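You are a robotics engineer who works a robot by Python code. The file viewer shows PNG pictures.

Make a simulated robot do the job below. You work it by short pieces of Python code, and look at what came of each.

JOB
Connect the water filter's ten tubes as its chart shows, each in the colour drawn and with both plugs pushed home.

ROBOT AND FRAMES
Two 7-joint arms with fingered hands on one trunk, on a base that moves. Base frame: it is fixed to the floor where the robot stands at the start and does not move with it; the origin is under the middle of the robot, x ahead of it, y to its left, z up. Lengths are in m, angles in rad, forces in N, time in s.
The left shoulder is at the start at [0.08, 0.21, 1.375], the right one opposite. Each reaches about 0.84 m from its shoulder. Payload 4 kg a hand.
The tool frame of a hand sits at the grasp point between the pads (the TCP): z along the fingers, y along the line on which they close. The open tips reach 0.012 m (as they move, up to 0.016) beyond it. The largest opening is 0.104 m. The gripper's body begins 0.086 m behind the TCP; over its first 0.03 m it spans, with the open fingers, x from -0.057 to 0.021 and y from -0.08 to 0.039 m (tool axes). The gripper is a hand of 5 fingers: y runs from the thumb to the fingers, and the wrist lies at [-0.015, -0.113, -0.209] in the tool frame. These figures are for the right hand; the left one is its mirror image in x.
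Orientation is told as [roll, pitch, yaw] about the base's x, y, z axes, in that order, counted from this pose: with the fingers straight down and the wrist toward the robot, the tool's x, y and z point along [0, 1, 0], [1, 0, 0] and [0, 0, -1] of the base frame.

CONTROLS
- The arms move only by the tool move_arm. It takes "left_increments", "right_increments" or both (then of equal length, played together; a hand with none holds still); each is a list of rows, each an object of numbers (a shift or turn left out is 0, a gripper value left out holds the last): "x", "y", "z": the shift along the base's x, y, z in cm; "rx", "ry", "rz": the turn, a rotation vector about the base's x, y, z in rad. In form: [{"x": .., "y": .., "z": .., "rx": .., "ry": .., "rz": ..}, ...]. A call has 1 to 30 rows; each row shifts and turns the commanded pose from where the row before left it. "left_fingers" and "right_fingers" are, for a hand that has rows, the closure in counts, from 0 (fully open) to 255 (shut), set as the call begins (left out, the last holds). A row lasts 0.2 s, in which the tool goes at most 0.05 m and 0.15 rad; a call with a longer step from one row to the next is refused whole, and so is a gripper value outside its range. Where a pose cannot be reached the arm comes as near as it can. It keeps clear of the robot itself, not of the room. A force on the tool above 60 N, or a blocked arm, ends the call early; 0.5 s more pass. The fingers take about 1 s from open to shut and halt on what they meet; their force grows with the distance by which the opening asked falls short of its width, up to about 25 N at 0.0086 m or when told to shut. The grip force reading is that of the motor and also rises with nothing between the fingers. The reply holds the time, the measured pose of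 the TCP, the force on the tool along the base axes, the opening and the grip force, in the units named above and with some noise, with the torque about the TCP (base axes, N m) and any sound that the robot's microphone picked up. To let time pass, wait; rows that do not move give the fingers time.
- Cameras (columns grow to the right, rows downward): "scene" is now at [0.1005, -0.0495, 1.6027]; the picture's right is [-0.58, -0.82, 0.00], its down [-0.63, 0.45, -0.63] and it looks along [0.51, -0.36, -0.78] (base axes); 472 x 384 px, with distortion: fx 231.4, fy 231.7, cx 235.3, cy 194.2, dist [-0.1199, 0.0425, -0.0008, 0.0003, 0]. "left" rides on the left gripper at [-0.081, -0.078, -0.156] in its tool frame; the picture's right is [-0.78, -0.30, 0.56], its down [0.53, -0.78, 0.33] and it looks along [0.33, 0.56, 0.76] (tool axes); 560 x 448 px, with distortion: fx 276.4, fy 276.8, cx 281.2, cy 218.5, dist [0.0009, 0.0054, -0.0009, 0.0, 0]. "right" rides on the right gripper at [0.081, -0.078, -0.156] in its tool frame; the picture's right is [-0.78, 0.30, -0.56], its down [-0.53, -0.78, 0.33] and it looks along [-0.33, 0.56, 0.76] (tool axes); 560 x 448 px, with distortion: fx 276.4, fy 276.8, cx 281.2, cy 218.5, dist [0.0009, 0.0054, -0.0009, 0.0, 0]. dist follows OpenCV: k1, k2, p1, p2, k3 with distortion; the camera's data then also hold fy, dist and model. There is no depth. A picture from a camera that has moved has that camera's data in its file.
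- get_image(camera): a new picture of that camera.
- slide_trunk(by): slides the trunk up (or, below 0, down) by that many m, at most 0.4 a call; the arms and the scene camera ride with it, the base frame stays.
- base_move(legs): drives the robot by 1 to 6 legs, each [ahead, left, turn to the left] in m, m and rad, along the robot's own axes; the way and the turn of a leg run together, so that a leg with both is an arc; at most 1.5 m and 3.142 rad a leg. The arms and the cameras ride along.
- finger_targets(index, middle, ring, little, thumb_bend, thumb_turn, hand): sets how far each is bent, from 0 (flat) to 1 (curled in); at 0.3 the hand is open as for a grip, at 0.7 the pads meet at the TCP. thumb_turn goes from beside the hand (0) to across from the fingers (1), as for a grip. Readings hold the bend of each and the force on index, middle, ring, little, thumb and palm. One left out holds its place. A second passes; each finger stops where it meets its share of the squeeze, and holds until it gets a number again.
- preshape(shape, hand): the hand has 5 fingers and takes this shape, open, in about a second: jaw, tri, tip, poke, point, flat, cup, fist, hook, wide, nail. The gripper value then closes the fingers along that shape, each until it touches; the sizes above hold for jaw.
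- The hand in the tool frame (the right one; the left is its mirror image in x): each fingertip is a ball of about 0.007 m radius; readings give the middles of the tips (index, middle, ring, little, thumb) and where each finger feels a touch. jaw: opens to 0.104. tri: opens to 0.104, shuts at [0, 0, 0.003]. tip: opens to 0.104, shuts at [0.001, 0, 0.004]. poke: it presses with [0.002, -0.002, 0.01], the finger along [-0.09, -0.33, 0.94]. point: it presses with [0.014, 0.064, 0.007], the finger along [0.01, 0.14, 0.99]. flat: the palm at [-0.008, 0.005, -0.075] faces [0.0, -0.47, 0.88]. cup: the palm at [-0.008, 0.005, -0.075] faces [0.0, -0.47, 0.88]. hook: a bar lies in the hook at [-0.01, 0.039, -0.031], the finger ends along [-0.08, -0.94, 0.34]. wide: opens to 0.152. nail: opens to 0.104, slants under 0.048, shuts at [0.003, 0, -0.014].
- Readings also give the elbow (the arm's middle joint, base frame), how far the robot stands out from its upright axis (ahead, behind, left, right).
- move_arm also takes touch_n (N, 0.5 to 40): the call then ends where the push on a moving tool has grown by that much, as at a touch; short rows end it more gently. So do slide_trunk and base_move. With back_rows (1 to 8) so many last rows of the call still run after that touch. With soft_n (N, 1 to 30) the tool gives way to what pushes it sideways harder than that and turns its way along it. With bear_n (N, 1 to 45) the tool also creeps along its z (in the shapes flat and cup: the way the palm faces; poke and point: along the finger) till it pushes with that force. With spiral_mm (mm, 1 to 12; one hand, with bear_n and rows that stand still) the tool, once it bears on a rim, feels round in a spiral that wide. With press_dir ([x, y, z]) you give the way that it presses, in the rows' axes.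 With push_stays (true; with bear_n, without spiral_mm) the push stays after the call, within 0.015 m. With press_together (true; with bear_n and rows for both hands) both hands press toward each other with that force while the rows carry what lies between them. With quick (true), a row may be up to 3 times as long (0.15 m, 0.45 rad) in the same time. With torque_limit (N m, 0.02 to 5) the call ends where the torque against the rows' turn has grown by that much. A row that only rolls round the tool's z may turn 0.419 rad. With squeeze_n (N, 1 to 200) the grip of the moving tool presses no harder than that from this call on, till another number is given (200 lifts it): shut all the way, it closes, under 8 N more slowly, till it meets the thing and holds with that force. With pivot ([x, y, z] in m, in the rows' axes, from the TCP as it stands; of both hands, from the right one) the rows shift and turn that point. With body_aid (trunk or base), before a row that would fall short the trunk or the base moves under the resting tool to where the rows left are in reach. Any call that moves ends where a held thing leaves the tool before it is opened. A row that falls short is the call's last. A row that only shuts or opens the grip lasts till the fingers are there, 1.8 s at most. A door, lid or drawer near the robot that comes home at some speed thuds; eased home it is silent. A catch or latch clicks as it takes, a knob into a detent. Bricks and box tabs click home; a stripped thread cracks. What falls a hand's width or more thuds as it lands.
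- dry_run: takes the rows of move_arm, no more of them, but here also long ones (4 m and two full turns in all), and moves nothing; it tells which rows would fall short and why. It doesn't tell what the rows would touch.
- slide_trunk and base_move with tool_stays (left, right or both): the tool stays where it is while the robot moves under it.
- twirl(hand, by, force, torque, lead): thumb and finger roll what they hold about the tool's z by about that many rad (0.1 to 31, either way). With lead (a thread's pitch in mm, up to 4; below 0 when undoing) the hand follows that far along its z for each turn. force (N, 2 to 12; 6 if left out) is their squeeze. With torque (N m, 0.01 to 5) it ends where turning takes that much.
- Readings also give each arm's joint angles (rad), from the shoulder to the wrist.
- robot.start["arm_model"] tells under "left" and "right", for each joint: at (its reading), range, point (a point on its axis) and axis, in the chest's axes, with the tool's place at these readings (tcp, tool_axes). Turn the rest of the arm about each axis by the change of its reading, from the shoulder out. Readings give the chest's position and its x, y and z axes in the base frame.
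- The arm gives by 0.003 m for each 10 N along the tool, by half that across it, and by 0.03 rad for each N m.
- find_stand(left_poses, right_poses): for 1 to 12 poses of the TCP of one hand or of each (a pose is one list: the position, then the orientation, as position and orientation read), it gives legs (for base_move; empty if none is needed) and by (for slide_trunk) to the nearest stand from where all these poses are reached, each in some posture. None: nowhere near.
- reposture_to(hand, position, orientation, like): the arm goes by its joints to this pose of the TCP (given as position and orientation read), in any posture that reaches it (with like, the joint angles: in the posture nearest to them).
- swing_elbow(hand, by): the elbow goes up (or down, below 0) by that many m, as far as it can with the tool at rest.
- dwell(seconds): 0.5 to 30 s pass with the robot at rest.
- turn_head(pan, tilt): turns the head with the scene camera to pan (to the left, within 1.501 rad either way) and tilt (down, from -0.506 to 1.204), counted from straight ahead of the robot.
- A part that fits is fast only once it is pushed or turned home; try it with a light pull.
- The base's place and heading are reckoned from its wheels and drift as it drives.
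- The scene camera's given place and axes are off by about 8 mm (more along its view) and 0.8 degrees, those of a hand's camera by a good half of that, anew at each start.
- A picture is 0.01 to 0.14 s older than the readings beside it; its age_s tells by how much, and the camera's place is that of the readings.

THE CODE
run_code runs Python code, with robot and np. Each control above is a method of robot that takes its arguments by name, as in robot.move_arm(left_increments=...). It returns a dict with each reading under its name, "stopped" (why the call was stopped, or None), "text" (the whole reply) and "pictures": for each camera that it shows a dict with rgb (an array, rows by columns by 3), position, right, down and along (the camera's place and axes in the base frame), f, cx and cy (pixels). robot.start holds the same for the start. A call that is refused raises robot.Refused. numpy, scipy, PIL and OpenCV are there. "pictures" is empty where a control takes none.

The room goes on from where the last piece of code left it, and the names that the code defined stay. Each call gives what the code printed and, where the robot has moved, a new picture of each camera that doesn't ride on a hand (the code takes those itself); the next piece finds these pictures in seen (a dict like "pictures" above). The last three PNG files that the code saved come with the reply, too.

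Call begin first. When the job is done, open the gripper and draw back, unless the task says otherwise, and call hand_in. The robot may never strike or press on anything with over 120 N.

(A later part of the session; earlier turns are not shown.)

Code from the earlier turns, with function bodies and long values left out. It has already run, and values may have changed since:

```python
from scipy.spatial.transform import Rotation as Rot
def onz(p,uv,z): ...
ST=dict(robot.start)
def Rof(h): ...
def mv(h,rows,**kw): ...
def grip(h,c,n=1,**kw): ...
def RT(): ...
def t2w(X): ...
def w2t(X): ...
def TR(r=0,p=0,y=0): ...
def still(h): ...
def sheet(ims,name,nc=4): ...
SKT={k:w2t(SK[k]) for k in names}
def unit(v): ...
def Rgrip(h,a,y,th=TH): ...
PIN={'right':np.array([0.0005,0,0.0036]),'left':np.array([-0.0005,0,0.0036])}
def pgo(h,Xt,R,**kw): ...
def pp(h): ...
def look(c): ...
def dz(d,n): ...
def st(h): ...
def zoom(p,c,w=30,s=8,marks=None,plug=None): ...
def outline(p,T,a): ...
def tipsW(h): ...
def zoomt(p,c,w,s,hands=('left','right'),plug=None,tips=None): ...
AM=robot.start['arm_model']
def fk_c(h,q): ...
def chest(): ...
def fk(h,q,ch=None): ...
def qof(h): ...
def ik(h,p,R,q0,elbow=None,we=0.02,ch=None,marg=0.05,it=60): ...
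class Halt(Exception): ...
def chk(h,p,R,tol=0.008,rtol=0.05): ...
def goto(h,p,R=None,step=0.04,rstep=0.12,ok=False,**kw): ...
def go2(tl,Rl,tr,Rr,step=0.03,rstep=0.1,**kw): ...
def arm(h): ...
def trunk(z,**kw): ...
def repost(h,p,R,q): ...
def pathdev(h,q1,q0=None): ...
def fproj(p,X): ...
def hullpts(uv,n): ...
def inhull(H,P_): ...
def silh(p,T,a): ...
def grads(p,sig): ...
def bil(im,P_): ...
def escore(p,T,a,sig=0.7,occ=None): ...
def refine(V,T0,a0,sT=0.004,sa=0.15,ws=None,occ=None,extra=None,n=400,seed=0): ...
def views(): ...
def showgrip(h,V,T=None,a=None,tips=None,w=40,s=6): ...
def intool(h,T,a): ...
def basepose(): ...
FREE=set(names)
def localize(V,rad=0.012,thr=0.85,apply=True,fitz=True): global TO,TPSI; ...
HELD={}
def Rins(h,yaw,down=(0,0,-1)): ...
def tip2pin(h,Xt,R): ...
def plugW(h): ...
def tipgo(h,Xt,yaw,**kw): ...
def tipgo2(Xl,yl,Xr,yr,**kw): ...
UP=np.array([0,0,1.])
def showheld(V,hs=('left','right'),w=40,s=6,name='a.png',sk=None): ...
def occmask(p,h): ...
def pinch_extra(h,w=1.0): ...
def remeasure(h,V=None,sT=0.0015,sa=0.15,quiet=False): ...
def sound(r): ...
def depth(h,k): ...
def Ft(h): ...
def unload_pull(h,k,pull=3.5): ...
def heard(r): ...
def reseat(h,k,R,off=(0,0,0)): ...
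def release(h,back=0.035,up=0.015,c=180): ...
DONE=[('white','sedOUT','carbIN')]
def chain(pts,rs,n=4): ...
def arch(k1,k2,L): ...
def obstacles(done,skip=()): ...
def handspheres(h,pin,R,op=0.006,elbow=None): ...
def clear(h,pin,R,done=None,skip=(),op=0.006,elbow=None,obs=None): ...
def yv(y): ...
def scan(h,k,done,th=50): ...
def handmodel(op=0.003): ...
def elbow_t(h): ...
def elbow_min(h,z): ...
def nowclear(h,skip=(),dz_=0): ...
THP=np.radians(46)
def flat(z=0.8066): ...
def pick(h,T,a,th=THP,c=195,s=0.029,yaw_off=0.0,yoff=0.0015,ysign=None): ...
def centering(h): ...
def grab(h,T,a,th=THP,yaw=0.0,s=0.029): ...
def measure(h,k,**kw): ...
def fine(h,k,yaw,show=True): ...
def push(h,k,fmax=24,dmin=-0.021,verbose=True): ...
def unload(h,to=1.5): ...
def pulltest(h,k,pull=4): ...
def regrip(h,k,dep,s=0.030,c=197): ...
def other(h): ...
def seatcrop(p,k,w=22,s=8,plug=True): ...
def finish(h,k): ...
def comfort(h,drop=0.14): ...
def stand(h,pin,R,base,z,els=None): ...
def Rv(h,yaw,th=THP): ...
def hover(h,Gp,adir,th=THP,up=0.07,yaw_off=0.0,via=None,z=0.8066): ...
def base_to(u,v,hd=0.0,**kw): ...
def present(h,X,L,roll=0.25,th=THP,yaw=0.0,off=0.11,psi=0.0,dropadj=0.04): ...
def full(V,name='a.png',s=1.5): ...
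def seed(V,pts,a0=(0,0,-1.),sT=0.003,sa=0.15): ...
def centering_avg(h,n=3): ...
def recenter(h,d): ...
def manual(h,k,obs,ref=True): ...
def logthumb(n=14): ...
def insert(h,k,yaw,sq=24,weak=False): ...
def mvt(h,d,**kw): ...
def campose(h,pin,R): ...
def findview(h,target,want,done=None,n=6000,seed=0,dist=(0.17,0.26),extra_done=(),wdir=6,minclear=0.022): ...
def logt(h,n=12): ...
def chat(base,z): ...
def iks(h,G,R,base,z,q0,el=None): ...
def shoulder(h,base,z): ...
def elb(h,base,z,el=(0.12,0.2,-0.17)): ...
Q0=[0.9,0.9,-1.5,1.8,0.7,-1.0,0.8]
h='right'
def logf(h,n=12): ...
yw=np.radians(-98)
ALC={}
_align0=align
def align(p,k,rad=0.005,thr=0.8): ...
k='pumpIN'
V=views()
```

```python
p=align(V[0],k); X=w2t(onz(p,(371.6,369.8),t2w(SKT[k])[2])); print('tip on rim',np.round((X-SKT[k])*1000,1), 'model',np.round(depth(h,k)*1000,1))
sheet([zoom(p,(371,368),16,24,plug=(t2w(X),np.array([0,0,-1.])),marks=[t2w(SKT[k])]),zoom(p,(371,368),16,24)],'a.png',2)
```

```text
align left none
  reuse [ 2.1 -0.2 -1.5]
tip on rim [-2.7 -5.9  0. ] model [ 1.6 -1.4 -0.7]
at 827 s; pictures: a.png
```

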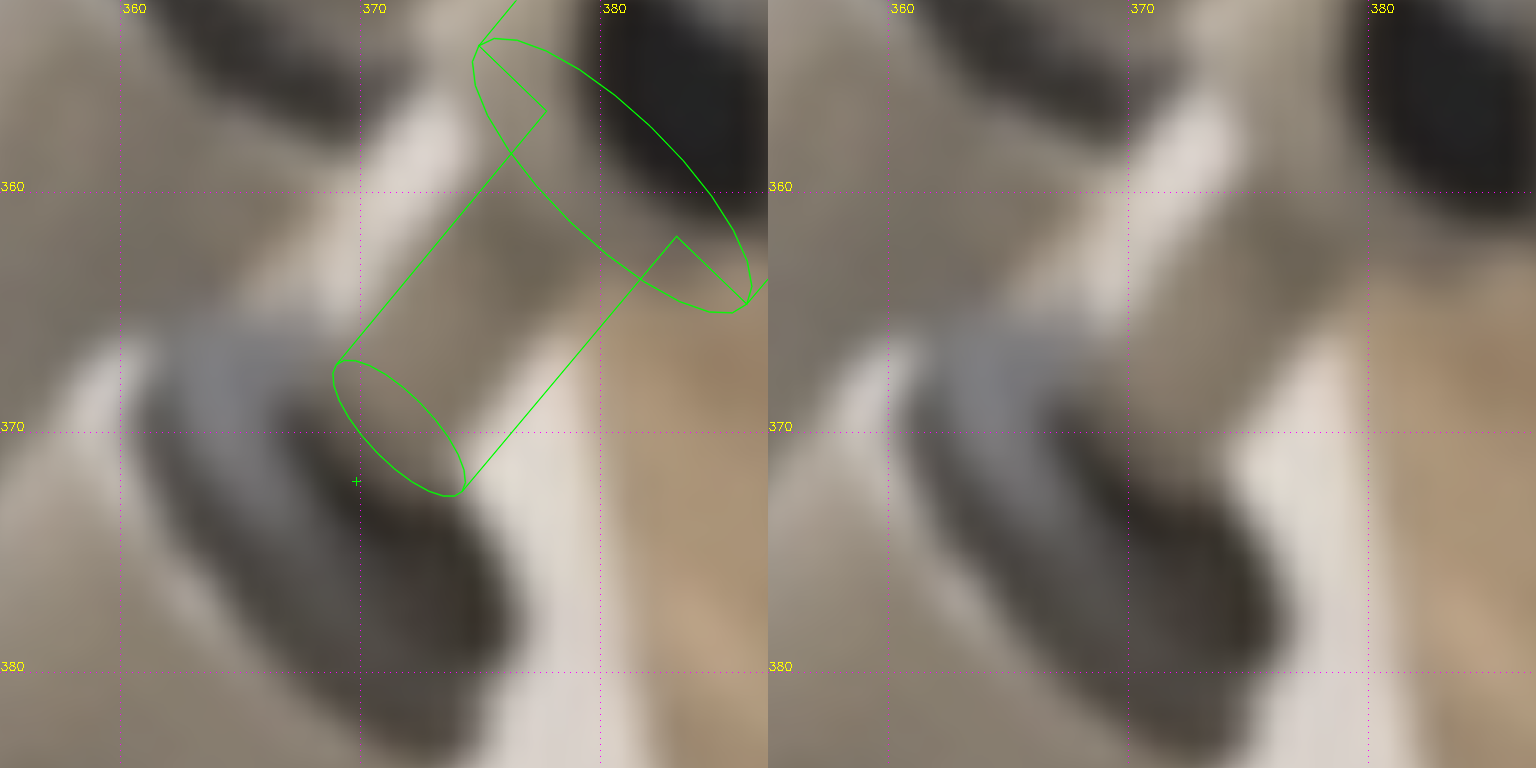

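```python
def shiftheld(h,d):
    "the tip is really at model + d (table frame)"
    HELD[h]=(HELD[h][0]+(RT()@np.array(d))@Rof(h),HELD[h][1])
d=depth(h,k); shiftheld(h,np.array([-0.0013,-0.0035,0])-d*[1,1,0])
mv(h,dz(0.0025,2)); tipgo(h,SKT[k]+[0,0,0.003],yw,step=0.003,rstep=0.03); print(np.round(depth(h,k)*1000,1))
res=push(h,k,fmax=5,dmin=-0.007); st(h)
V=views(); sheet([zoom(V[0],(371,368),20,16),zoom(V[1],(280,280),32,10)],'a.png',2)
```

```text
[-0.4 -0.3  2.9]
push pumpIN rim 0.6/0 -1.0/2 -0.8/2 -1.2/4 | lat [-0.4 -0.2] [ 0.3 -0.8]
right pp [0.0625 0.4196 0.914 ] F [0.1, -0.9, 4.5] gap 0.0057 gf 6.3 ff [7.1, 0.0, 0.0, 0.1, 6.5, 0.0] tips [0.0011, 0.0121, 0.004] [0.0022, -0.0109, 0.0029] [('right_touch', [[0.0011, 0.0069, 0.0034], None, None, None, [0.0022, -0.0041, 0.0045]])]
at 831 s; pictures: scene, a.png
```

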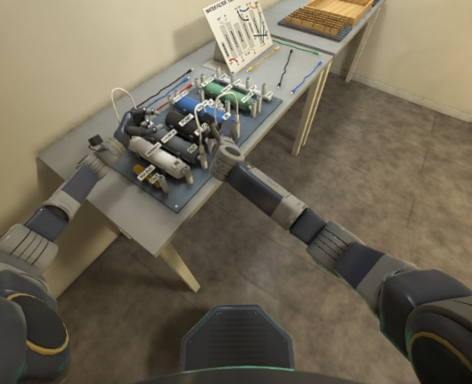

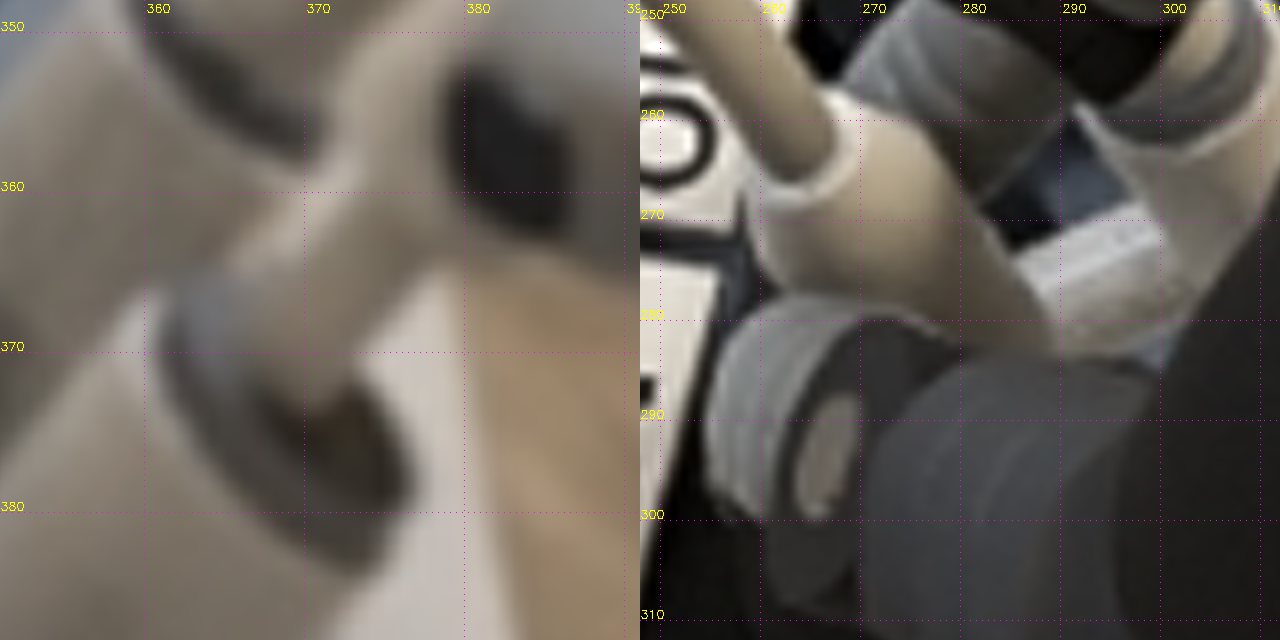

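```python
VA=[align(p,k) for p in V[:2]]; T,a=plugW(h); zs=t2w(SKT[k])[2]
T,a=refine(VA,T,a,sT=0.0015,sa=0.08,ws=[1,0.3],occ=[occmask(p,h) for p in VA],extra=lambda T,a:0.05*((T[2]-zs)/0.0005)**2,n=400)
print(np.round((w2t(T)-SKT[k])*1000,1),'manual',np.round((w2t(onz(VA[0],(368.6,371),zs))-SKT[k])*1000,1))
sheet([zoom(VA[0],(376,362),22,16,plug=(T,a),marks=[t2w(SKT[k])]),zoom(VA[1],(280,280),32,11,plug=(T,a))],'a.png',2)
```

```text
align left none
  reuse [ 2.1 -0.2 -1.5]
 align right ['limOUT'] [ 0.5  0.5 -0.4]
refine [0.0637 0.4131 0.8827] [-0.0087 -0.0519 -0.9986] [np.float64(0.42), np.float64(0.2)]
[ 0.8 -2.6  0. ] manual [ 1.6 -0.1  0. ]
at 831 s; pictures: a.png
```

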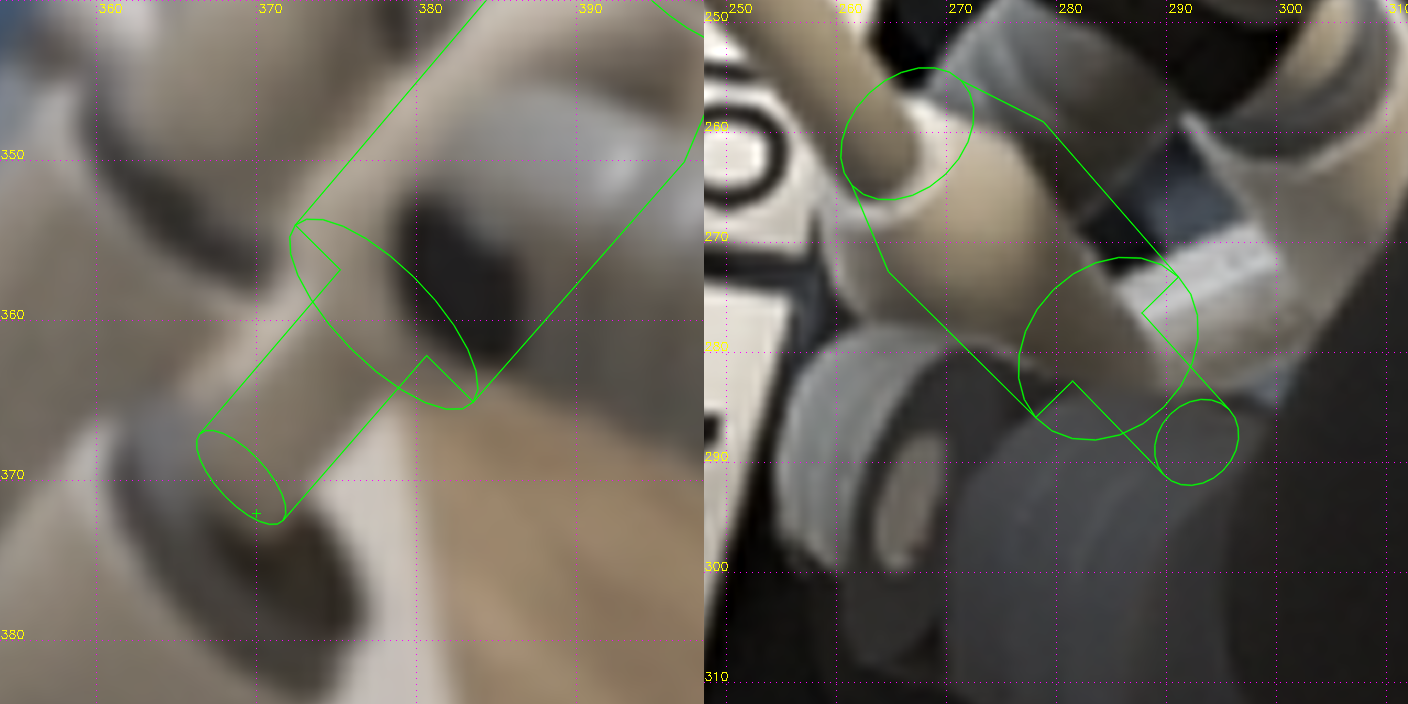

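```python
d=depth(h,k); shiftheld(h,np.array([0.0015,-0.0007,0])-d*[1,1,0])
mv(h,dz(0.002,2)); tipgo(h,SKT[k]+[0,0,0.003],yw,step=0.003,rstep=0.03); print(np.round(depth(h,k)*1000,1))
res=push(h,k,fmax=5,dmin=-0.007); st(h)
V=views(); sheet([zoom(V[0],(371,368),20,16),zoom(V[1],(280,280),32,10)],'a.png',2)
```

```text
[-0.1  0.1  3.6]
push pumpIN deep 3.1/-0 1.7/1 -1.1/0 -1.2/1 -3.9/2 -3.4/2 -5.3/4 -9.3/3 | lat [0.1 0.6] [ 0.1 -1. ]
right pp [0.0611 0.4209 0.9059] F [-0.2, -1.0, 3.1] gap 0.0058 gf 6.3 ff [7.1, 0.0, 0.0, 0.0, 6.3, 0.0] tips [0.0011, 0.0121, 0.004] [0.0012, -0.0118, 0.0029] [('right_touch', [[0.001, 0.0071, 0.0034], None, None, None, [0.0002, -0.0054, 0.0045]])]
at 837 s; pictures: scene, a.png
```

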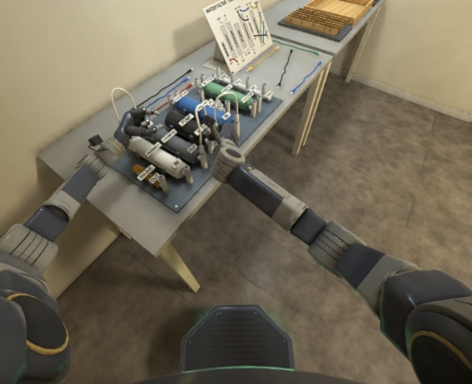

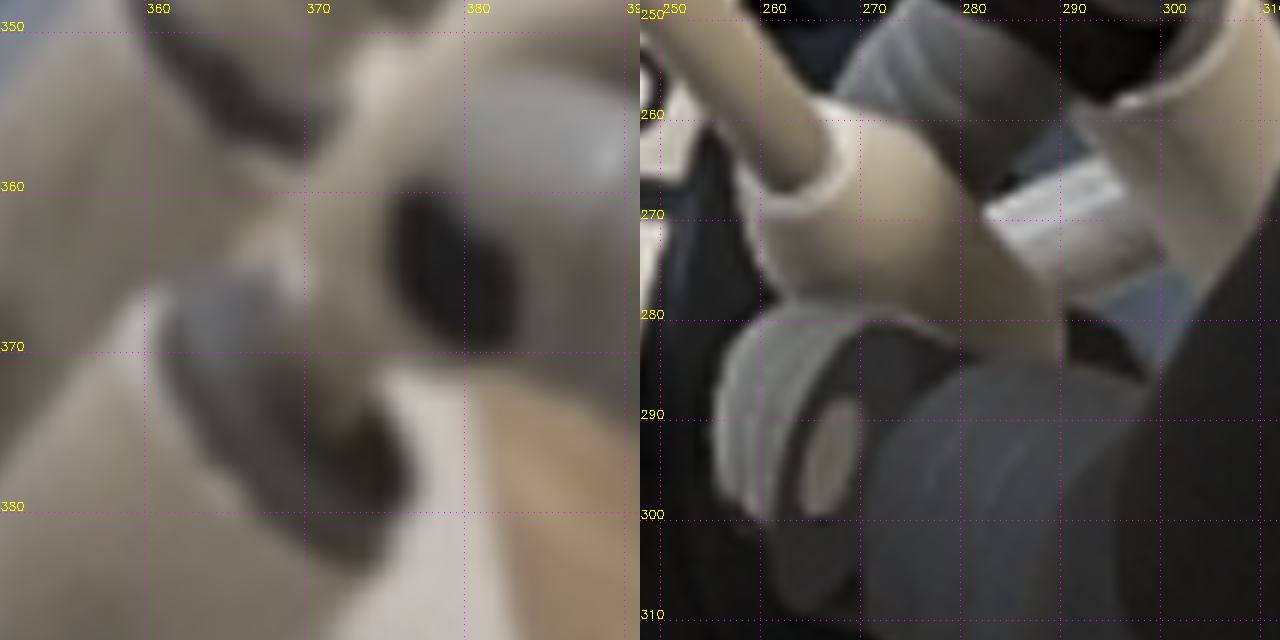

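```python
grip(h,255,1,squeeze_n=24); st(h); res=push(h,k)
if res=='snap': finish(h,k)
st(h); V=views(); sheet([zoom(V[0],(371,368),20,16),zoom(V[1],(280,280),32,10)],'a.png',2)
```

```text
right pp [0.0609 0.4207 0.9056] F [0.2, -1.1, 1.8] gap 0.0052 gf 24.1 ff [23.7, 0.1, 0.0, 0.0, 22.5, 0.0] tips [0.0017, 0.0099, 0.004] [0.0005, -0.0103, 0.0035] [('right_touch', [[0.0014, 0.0071, 0.0043], None, None, None, [0.001, -0.006, 0.0034]])]
push pumpIN snap -10.7/3 -9.7/5 -10.2/6 -11.3/8 -13.2/10 -13.3/11 -13.9/12 -14.3/12 -17.7/12 heard: snap | lat [ 0.8 -1.6] [-1.9 -1.5]
pull pumpIN F -6.7 moved mm 0.6 depth -16.1 
push pumpIN force -16.0/-6 -16.9/-0 -17.6/3 -17.9/6 -18.1/7 -17.7/9 -18.0/11 -18.8/13 -19.2/15 | lat [ 0.4 -2.1] [-1.8 -0.5]
right pp [0.0606 0.418  0.898 ] F [1.0, -1.4, 1.4] gap 0.0049 gf 23.8 ff [23.4, 0.0, 0.0, 0.1, 22.7, 0.0] tips [0.0002, 0.011, 0.0036] [0.0012, -0.0104, 0.0026] [('right_touch', [[0.0003, 0.0066, 0.0039], None, None, None, [0.001, -0.0059, 0.0028]])]
at 852 s; pictures: scene, a.png
```

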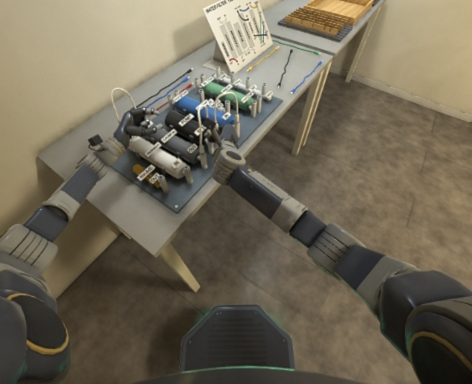

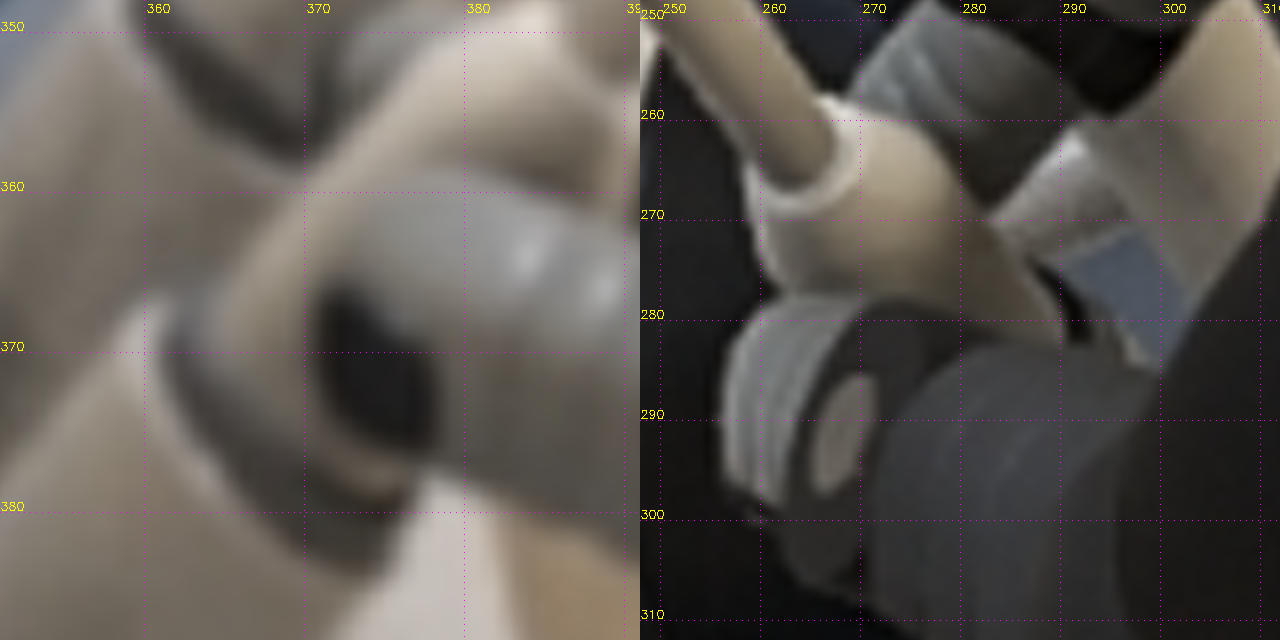

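```python
release(h,back=0.045,up=0.015,c=198); st(h)
FREE.discard('pumpIN'); DONE.append(('white','carbOUT','pumpIN'))
pgo(h,pp(h)+[-0.08,0,0.03],Rof(h),step=0.025)
still(h); V=views(); full(V)
pgo('left',pp('left')+[-0.03,0.05,0.17],Rof('left'),step=0.03); arm('left'); arm('right')
```

```text
right pp [0.0163 0.4248 0.9128] F [0.0, -0.8, 0.7] gap 0.0256 gf 0.1 ff [0.0, 0.1, 0.1, 0.0, 0.0, 0.1] tips [0.0001, 0.0191, 0.0047] [0.0006, -0.0197, 0.0026] [('right_touch', [[0.0003, 0.0066, 0.0039], None, None, None, [0.001, -0.0059, 0.0028]])]
left q [ 1.19   1.246 -1.546  1.377 -0.03   0.436  2.456] sh [-0.1781  0.9839  1.2021] el [0.0936 1.0687 1.1054] wr [0.1998 0.7874 1.1002]
right q [ 0.314  0.372 -0.897  1.677 -0.349 -0.894  1.918] sh [-0.5216  0.7421  1.203 ] el [-0.5083  0.6443  0.919 ] wr [-0.2417  0.5661  1.0339]
at 859 s; pictures: scene, a.png
```

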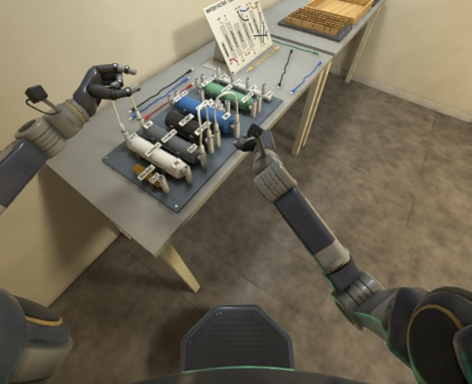

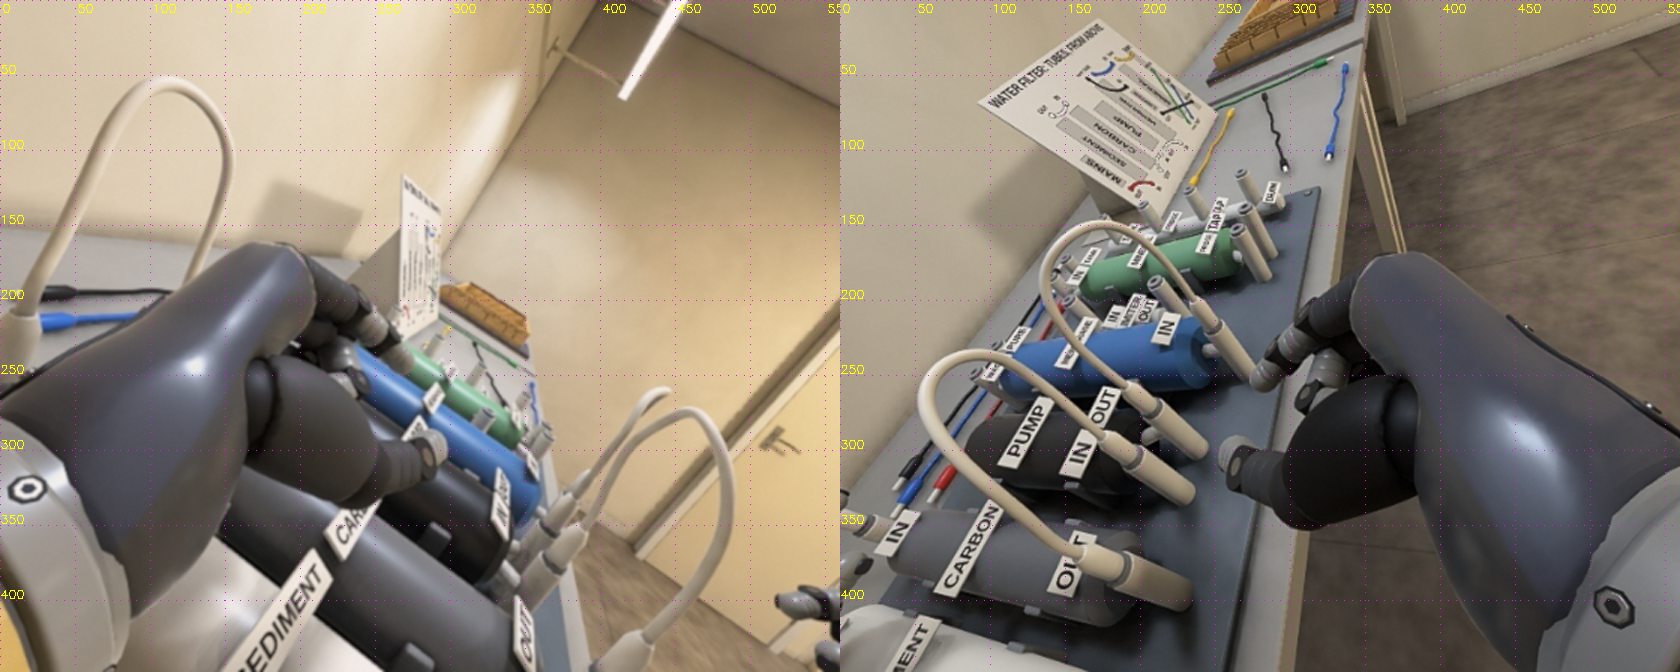

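```python
trunk(1.38)
def scan2(h,k,done,ths=(46,58),ys=range(-120,121,15)):
    ob=obstacles(done,[k])
    for th in ths:
        out=[]
        for y in ys:
            c=clear(h,SKT[k]+[0,0,0.014],Rv(h,np.radians(y),np.radians(th)),obs=ob); out.append('%d:%d%s'%(y,c[0]*1000,'' if c[0]>0.008 else '('+c[1][:3]+'/'+c[2].replace('arch ','a.').replace('plug ','p.')+')'))
        print(h,k,th,' '.join(out))
scan2('left','mainsOUT',DONE); scan2('right','sedIN',DONE,ys=range(-120,31,15)); scan2('left','sedIN',DONE)
base_to(-0.55,0.75,-0.3); arm('left'); arm('right')
```

```text
left mainsOUT 46 -120:16 -105:20 -90:29 -75:37 -60:38 -45:40 -30:43 -15:46 0:50 15:51 30:47 45:43 60:39 75:37 90:35 105:35 120:-2(wri/a.carbOUT)
left mainsOUT 58 -120:2(cur/filter) -105:8(cur/filter) -90:19 -75:34 -60:38 -45:40 -30:43 -15:46 0:50 15:51 30:47 45:43 60:39 75:37 90:33 105:28 120:14
right sedIN 46 -120:29 -105:32 -90:33 -75:27 -60:21 -45:10 -30:-6(cur/p.carbOUT) -15:-20(pal/a.carbOUT) 0:-19(pal/a.carbOUT) 15:-18(pal/a.carbOUT) 30:-31(wri/a.carbOUT)
right sedIN 58 -120:29 -105:32 -90:33 -75:26 -60:20 -45:9 -30:-7(cur/p.carbOUT) -15:-21(pal/a.carbOUT) 0:-15(pal/a.carbOUT) 15:-10(wri/a.carbOUT) 30:-39(wri/a.pumpOUT)
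left sedIN 46 -120:17 -105:17 -90:14 -75:14 -60:15 -45:18 -30:8(cur/mainsOUT) -15:7(cur/mainsOUT) 0:7(cur/mainsOUT) 15:19 30:24 45:26 60:29 75:32 90:33 105:23 120:10
left sedIN 58 -120:4(cur/filter) -105:4(cur/filter) -90:0(cur/filter) -75:0(cur/filter) -60:1(cur/filter) -45:8(cur/mainsOUT) -30:-2(cur/mainsOUT) -15:-3(cur/mainsOUT) 0:-4(cur/mainsOUT) 15:12 30:24 45:26 60:29 75:32 90:33 105:24 120:11
base [-0.55   0.749 -0.296]
left q [ 1.19   1.248 -1.545  1.379 -0.035  0.436  2.459] sh [-0.4116  0.9256  1.3811] el [-0.2493  1.1597  1.285 ] wr [0.0072 1.0028 1.2802]
right q [ 0.314  0.368 -0.894  1.682 -0.347 -0.894  1.911] sh [-0.5339  0.5238  1.3817] el [-0.4642  0.4557  1.0973] wr [-0.206   0.557   1.2132]
at 865 s; pictures: scene
```

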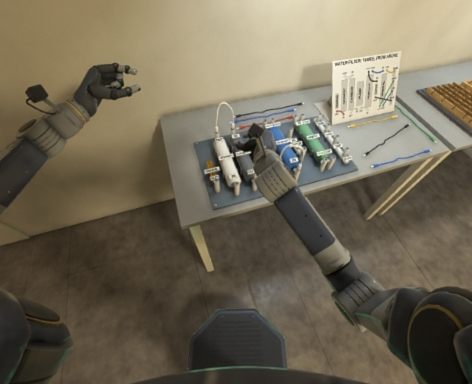

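```python
def bpos(a,l,z):
    u,v,hd=basepose(); return np.array([u,v,z])+Rot.from_euler('z',hd).apply([a,l,0])
def homepose(h,a=0.47,l=0.2,dzz=-0.25,roll=0.4):
    s=1 if h=='left' else -1; return bpos(a,s*l,ST['chest position'][2]+dzz),TR(-s*roll,0,basepose()[2])
cz=lambda: ST['chest position'][2]
G,R=homepose('left'); q=iks('left',G,R,basepose(),cz(),Q0,elb('left',basepose(),cz())); print(pathdev('left',q))
try: repost('left',t2w(G)-R@PIN['left'],R,q)
except robot.Refused as e: print(e)
arm('left')
G,R=homepose('right'); pgo('right',G,R,step=0.03,rstep=0.08); comfort('right'); arm('right')
```

```text
left z 1.3799 [ 1.29  0.88 -1.34  1.98  0.97 -1.25  0.6 ] e0.000 m0.57 el [-0.3   1.13  1.19] wr [-0.12  0.93  1.32]
[[ 0.122   0.7948  1.3005]
 [ 0.1454  0.806   1.3005]
 [ 0.154   0.8188  1.2788]
 [ 0.1407  0.8249  1.2406]
 [ 0.102   0.8215  1.1964]
 [ 0.0389  0.8121  1.1579]
 [-0.0419  0.8051  1.133 ]]
left q [ 1.286  0.846 -1.314  1.986  0.96  -1.283  0.588] sh [-0.4119  0.9254  1.3806] el [-0.3068  1.1206  1.1775] wr [-0.1238  0.9298  1.3207]
right q [ 1.332  1.073 -1.503  1.998  1.042 -1.084  0.744] sh [-0.5354  0.5237  1.3799] el [-0.5703  0.2622  1.2357] wr [-0.3     0.3638  1.3193]
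at 873 s; pictures: scene
```

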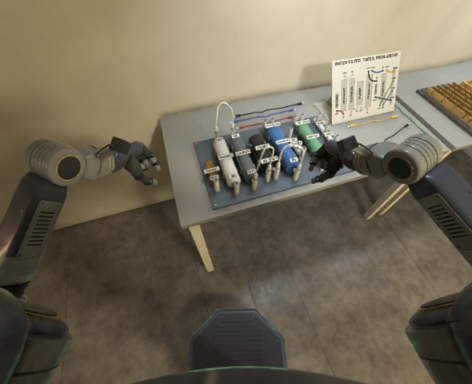

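```python
def Rpick(h,adir,th,yaw_off=0.0):
    at=Rot.from_euler('z',yaw_off).apply(unit(adir)); return Rgrip(h,at,np.cross(UP,at)*(1 if h=='right' else -1),th)
def full_check(h,G,R,base,z,el=(0.12,0.2,-0.15),done=None,skip=(),op=0.012,q0=None):
    ch=chat(base,z); q,e,pts=ik(h,t2w(G)-R@PIN[h],R,Q0 if q0 is None else q0,t2w(elb(h,base,z,el)),ch=ch)
    rg=np.array(AM[h]['range']); m=np.minimum(q-rg[:,0],rg[:,1]-q)
    print(h,np.round(base,2),z,np.round(q,2),'e%.3f m%.2f'%(e,m.min()),'el',np.round(w2t(pts[3]),2),'wr',np.round(w2t(pts[5]),2),clear(h,G,R,done=done,skip=skip,op=op,elbow=w2t(pts[3]))); return q
for th in (55,62,68,75):
    R=Rpick('left',[0,1,0],np.radians(th)); print(th)
    full_check('left',np.array([0.411,0.413,0.8085]),R,(-0.07,0.05,0),1.28)
for G,R in [([0.27,-0.33,1.12],TR(0.3,0,-0.5)),([0.25,-0.28,1.12],TR(0.5,0,0)),([0.2,-0.45,1.10],TR(0.3,0,-0.8))]:
    full_check('right',np.array(G),R,(-0.07,0.05,0),1.28,el=(0.05,0.25,-0.1))
```

```text
55
left [-0.07  0.05  0.  ] 1.28 [ 1.09  1.02 -2.16  1.51 -0.01 -1.12  1.04] e0.000 m0.41 el [0.12 0.5  1.13] wr [0.3  0.3  0.99] (0.004, 'cam', 'memP')
62
left [-0.07  0.05  0.  ] 1.28 [ 1.15  1.06 -2.15  1.53  0.06 -0.99  1.03] e0.000 m0.42 el [0.1  0.51 1.14] wr [0.3  0.33 1.  ] (0.011, 'cam', 'memP')
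68
left [-0.07  0.05  0.  ] 1.28 [ 1.21  1.08 -2.14  1.53  0.14 -0.88  1.01] e0.000 m0.43 el [0.09 0.52 1.15] wr [0.3  0.35 1.01] (0.021, 'cam', 'memP')
75
left [-0.07  0.05  0.  ] 1.28 [ 1.26  1.1  -2.12  1.53  0.26 -0.74  0.95] e0.000 m0.45 el [0.08 0.52 1.15] wr [0.3  0.37 1.02] (0.036, 'cam', 'memP')
right [-0.07  0.05  0.  ] 1.28 [ 1.74  0.86 -0.86  2.25  1.11 -1.79  0.59] e0.000 m0.13 el [-0.04 -0.37  1.08] wr [ 0.13 -0.34  1.32] (0.142, 'index', 'chart')
right [-0.07  0.05  0.  ] 1.28 [ 1.78  0.81 -0.85  2.09  1.56 -1.79  0.22] e0.000 m0.08 el [-0.05 -0.36  1.06] wr [ 0.14 -0.4   1.3 ] (0.155, 'index', 'chart')
right [-0.07  0.05  0.  ] 1.28 [ 1.6   0.61 -0.28  2.09  0.79 -1.96  0.16] e0.033 m0.05 el [-0.   -0.32  1.03] wr [ 0.06 -0.42  1.3 ] (0.17, 'forearm', 'table')
at 873 s; pictures: none, as the robot has not moved
```

```python
for G,R in [([0.40,-0.05,1.20],TR(1.1,-0.3,0)),([0.42,-0.08,1.19],TR(1.0,-0.4,0)),([0.36,-0.02,1.18],TR(1.1,0,0)),([0.45,-0.1,1.2],TR(0.8,-0.6,0))]:
    full_check('right',np.array(G),R,(-0.07,0.05,0),1.28,el=(0.1,0.25,-0.1))
```

```text
right [-0.07  0.05  0.  ] 1.28 [ 1.36  1.19 -1.5   2.06  1.64 -0.43  0.67] e0.000 m0.50 el [ 0.05 -0.44  1.17] wr [ 0.27 -0.25  1.25] (0.105, 'curl', 'chart')
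right [-0.07  0.05  0.  ] 1.28 [ 1.4   1.19 -1.5   2.    1.71 -0.43  0.44] e0.000 m0.47 el [ 0.04 -0.44  1.17] wr [ 0.28 -0.27  1.24] (0.099, 'curl', 'chart')
right [-0.07  0.05  0.  ] 1.28 [ 1.31  1.19 -1.46  2.17  1.41 -0.67  1.17] e0.000 m0.39 el [ 0.06 -0.44  1.17] wr [ 0.25 -0.22  1.26] (0.092, 'curl', 'chart')
right [-0.07  0.05  0.  ] 1.28 [ 1.37  1.18 -1.45  2.    1.37 -0.38  0.53] e0.000 m0.50 el [ 0.05 -0.44  1.17] wr [ 0.28 -0.26  1.25] (0.105, 'thumb', 'chart')
at 873 s; pictures: none, as the robot has not moved
```

```python
def park(h,a=0.45,l=0.11,dzz=-0.09,roll=1.0):
    G,R=homepose(h,a,l,dzz,roll); pgo(h,G,R,step=0.035,rstep=0.1)
trunk(1.42); park('right'); arm('right')
base_to(-0.45,0.05,0.0); base_to(-0.07,0.05,0.0)
still('left'); V=views(); localize(V); print(basepose(),pp('left'),pp('right')); full(V)
```

```text
right q [ 1.243  1.025 -1.164  2.086  1.447 -1.051  0.99 ] sh [-0.5355  0.5242  1.4249] el [-0.5457  0.2713  1.2626] wr [-0.318   0.3685  1.4332]
base [-0.448  0.033  0.002]
base [-0.066  0.052  0.006]
loc n 11 d [ 0.0006 -0.0017  0.0014  0.0027] med 0.38 max 0.71 TOz -0.0001
(np.float64(-0.06792101633480883), np.float64(0.05393270409822523), np.float64(0.003181084481677754)) [0.3978 0.259  1.1707] [ 0.3793 -0.0521  1.3262]
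at 885 s; pictures: scene, a.png
```

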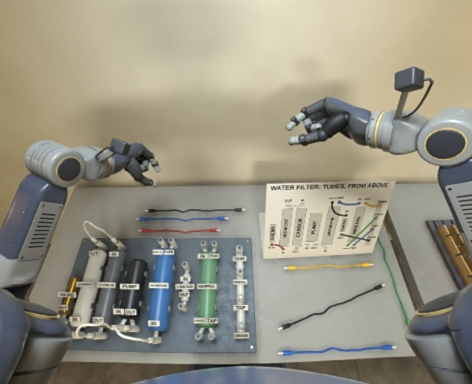

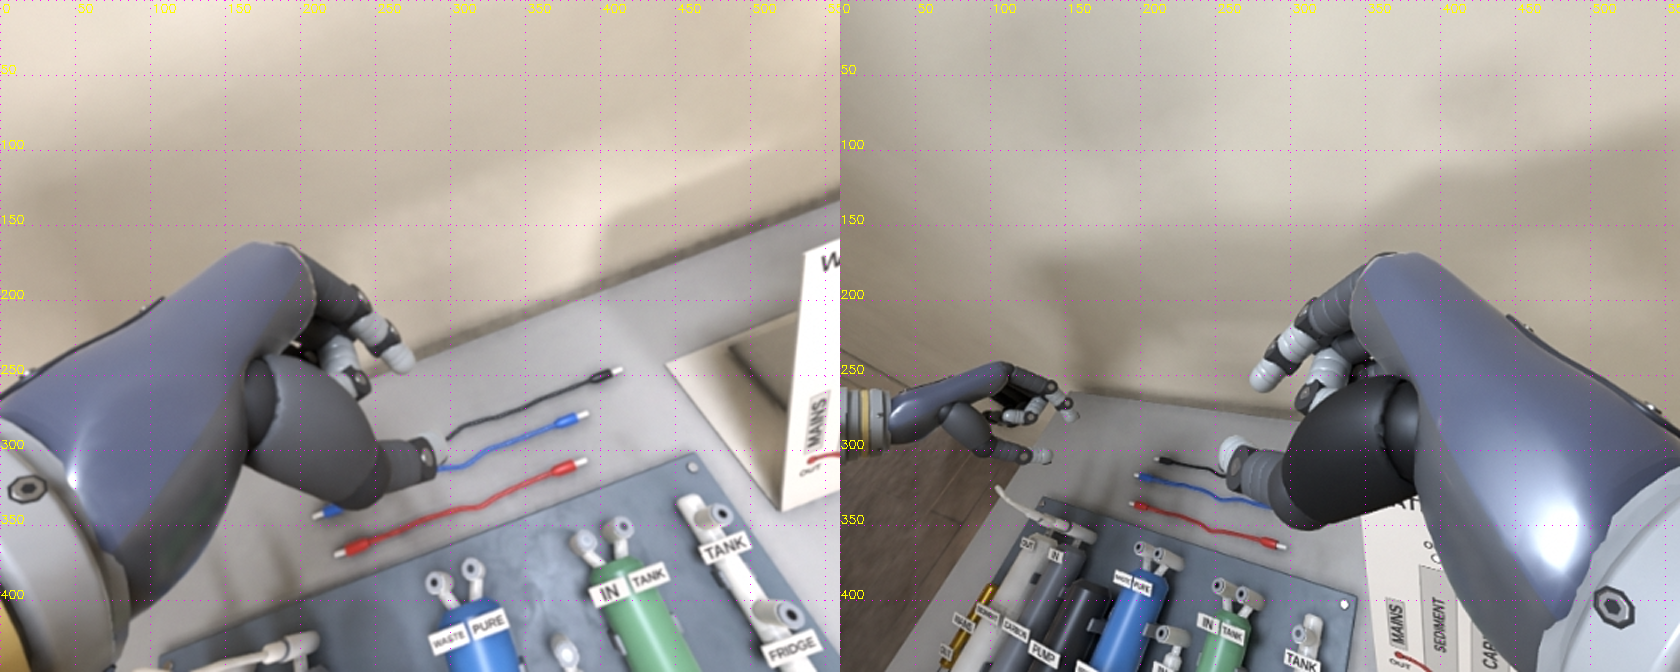

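```python
comfort('left',0.08); arm('left'); print(nowclear('left',dz_=-0.14))
X1=w2t(onz(V[0],(238,365),0.8066)); X2=w2t(onz(V[0],(224,369),0.8066)); print(X1,X2)
```

```text
left q [ 1.344  1.262 -1.623  1.988  1.126 -0.916  0.822] sh [0.0098 0.2679 1.4228] el [0.0543 0.5511 1.3323] wr [0.2827 0.3577 1.3617]
(0.145, 'thumb', 'memP')
[0.4082 0.4131 0.8067] [0.4103 0.4401 0.8067]
at 887 s; pictures: scene
```

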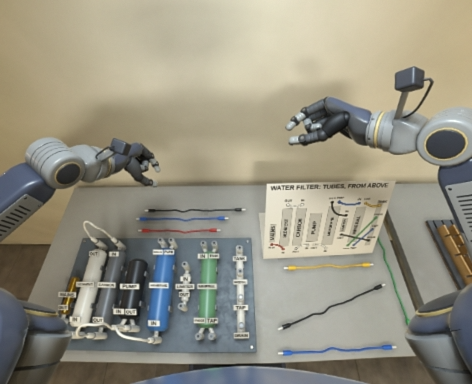

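```python
trunk(1.29); THR=np.radians(68)
grip('left',195,1,squeeze_n=5)
V,T,a=hover('left',[0.409,0.413],[0.05,1,0],th=THR,via=([0.40,0.39,0.98],Rpick('left',[0.05,1,0],np.radians(80))))
```

```text
clear (0.023, 'cam', 'memP')
left q [ 1.278  1.136 -2.026  1.724  0.258 -0.979  0.826] sh [0.0094 0.2678 1.2896] el [0.0715 0.5369 1.1708] wr [0.2913 0.3521 1.0816]
now (0.022, 'cam', 'memP')
refine [0.4114 0.4425 0.8065] [ 0.0183  0.9998 -0.0022] [np.float64(0.51)]
at 893 s; pictures: scene, a.png
```

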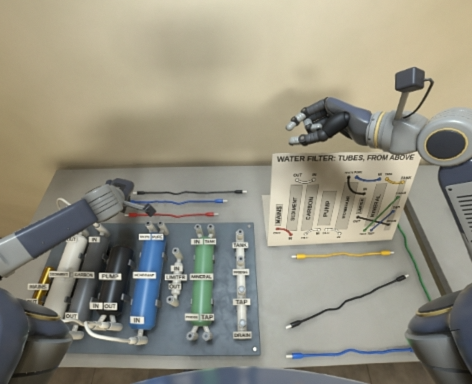

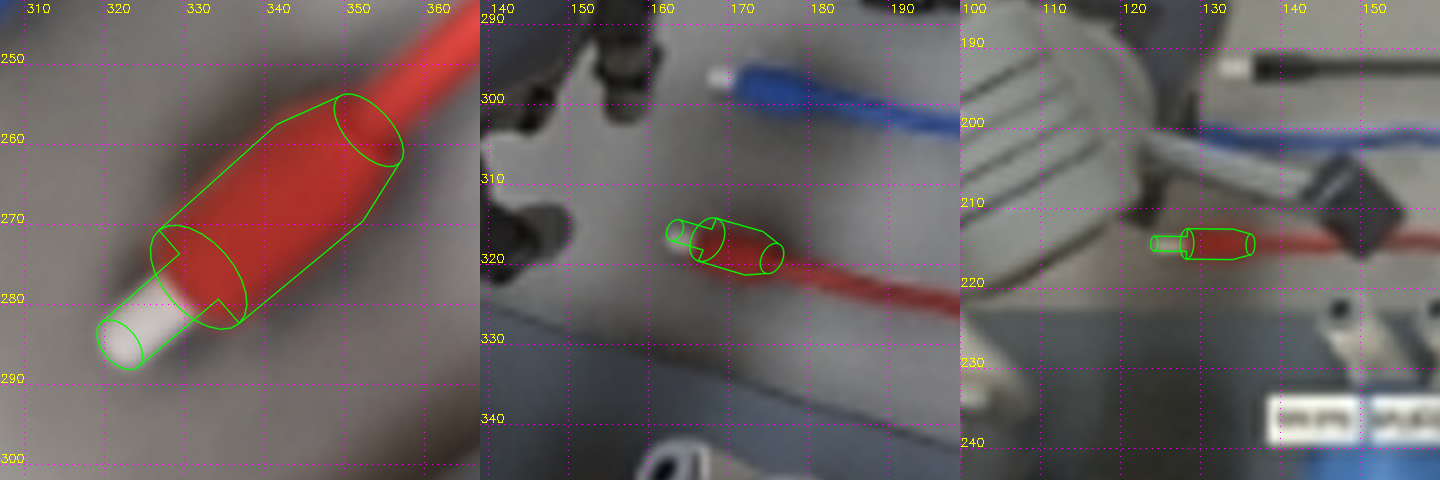

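```python
def pick(h,T,a,th=THP,c=195,s=0.029,yaw_off=0.0,yoff=0.0015,sq=7):
    at=a@RT(); at[2]=0; at=unit(at); at=Rot.from_euler('z',yaw_off).apply(at)
    y=np.cross(UP,at)*(1 if h=='right' else -1); R=Rgrip(h,at,y,th)
    G=w2t(T-a*s)+y*yoff
    grip(h,c,1,squeeze_n=5)
    pgo(h,[G[0],G[1],0.83],R,step=0.02); pgo(h,[G[0],G[1],0.8135],R,step=0.006)
    r=mv(h,dz(-0.0005,22),touch_n=2.5); print('touch z',pp(h)[2])
    if not r['stopped']: raise Halt('no table')
    if pp(h)[2]>0.8115: raise Halt('high touch')
    r=grip(h,255,1,squeeze_n=sq)
    mv(h,dz(0.004,3)); st(h)
    if min(ST[h+'_finger forces'][0],ST[h+'_finger forces'][4])<2: raise Halt('no grip')
    s_=1 if h=='right' else -1
    at=np.array([-s_*np.sin(th),0,np.cos(th)]); HELD[h]=(PIN[h]+at*s+[0,-0.001,0],at)
def logs(h,n=5):
    o=[]
    for i in range(n):
        r=still(h); c=centering(h); o.append([ST[h+'_finger forces'][0],ST[h+'_finger forces'][4]]+(list(c[[0,2]]*1000) if c is not None else [np.nan]*2))
        if r['stopped']: break
    o=np.array(o); print(h,'fi',np.round(o[:,0],1),'ft',np.round(o[:,1],1),'c',np.round(np.nanmean(o[:,2:],0),1))
pick('left',T,a,th=THR); logs('left',6)
V=views(); sheet(showgrip('left',V[:2],*plugW('left')),'a.png',2)
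```

```text
STOPPED stopped in row 15 (left hand): the force on the tool changed by as much as was asked; the commanded pose now lies on the row's line, as far along as the tool got
touch z 0.8093542226739243
left pp [0.4126 0.4128 0.8219] F [-0.2, -0.2, -0.6] gap 0.0097 gf 3.3 ff [2.4, 0.1, 0.0, 0.0, 2.3, 0.1] tips [0.0002, 0.0105, 0.0045] [-0.0009, -0.0141, 0.0024] [('left_touch', [[-0.002, 0.005, 0.0041], None, None, None, [-0.0007, -0.0083, 0.0037]])]
left fi [2.4 2.4 2.4 2.4 2.5 2.4] ft [2.2 2.4 2.3 2.4 2.2 2.2] c [-1.3  0.6]
at 903 s; pictures: scene, a.png
```

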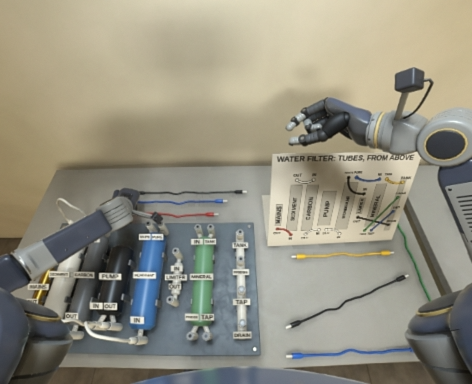

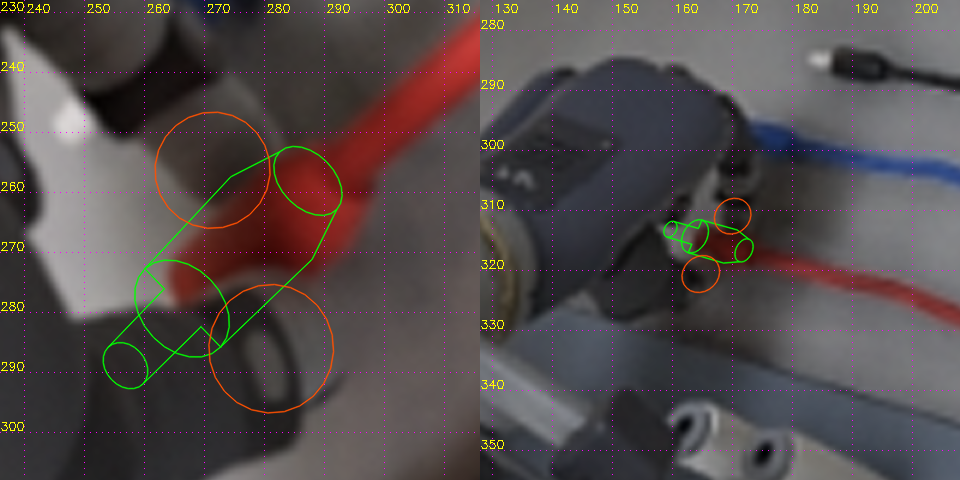

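```python
h='left'
grip(h,255,2,squeeze_n=8); logs(h,4)
```

```text
left fi [3.1 3.2 3.3 3.3] ft [3.1 3.1 3.1 3.2] c [1.  2.7]
at 905 s; pictures: scene
```

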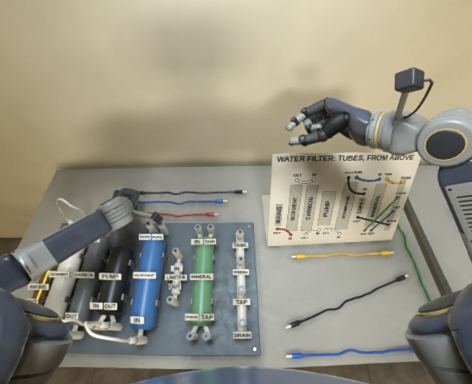

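```python
grip(h,255,2,squeeze_n=16); logs(h,6)
R=Rof(h)
pgo(h,[0.41,0.39,0.90],R,step=0.02); pgo(h,[0.41,0.32,0.98],R,step=0.02); logs(h,3)
V=views(); full(V)
```

```text
STOPPED stopped in row 2 (left hand): the held thing left the tool; the commanded pose is now the measured one
left fi [0.1 0.  0.  0.  0.  0. ] ft [0. 0. 0. 0. 0. 0.] c [-1.6  3.9]
left fi [0.1 0.1 0. ] ft [0.1 0.1 0. ] c [-1.4  4.2]
at 913 s; pictures: scene, a.png
```

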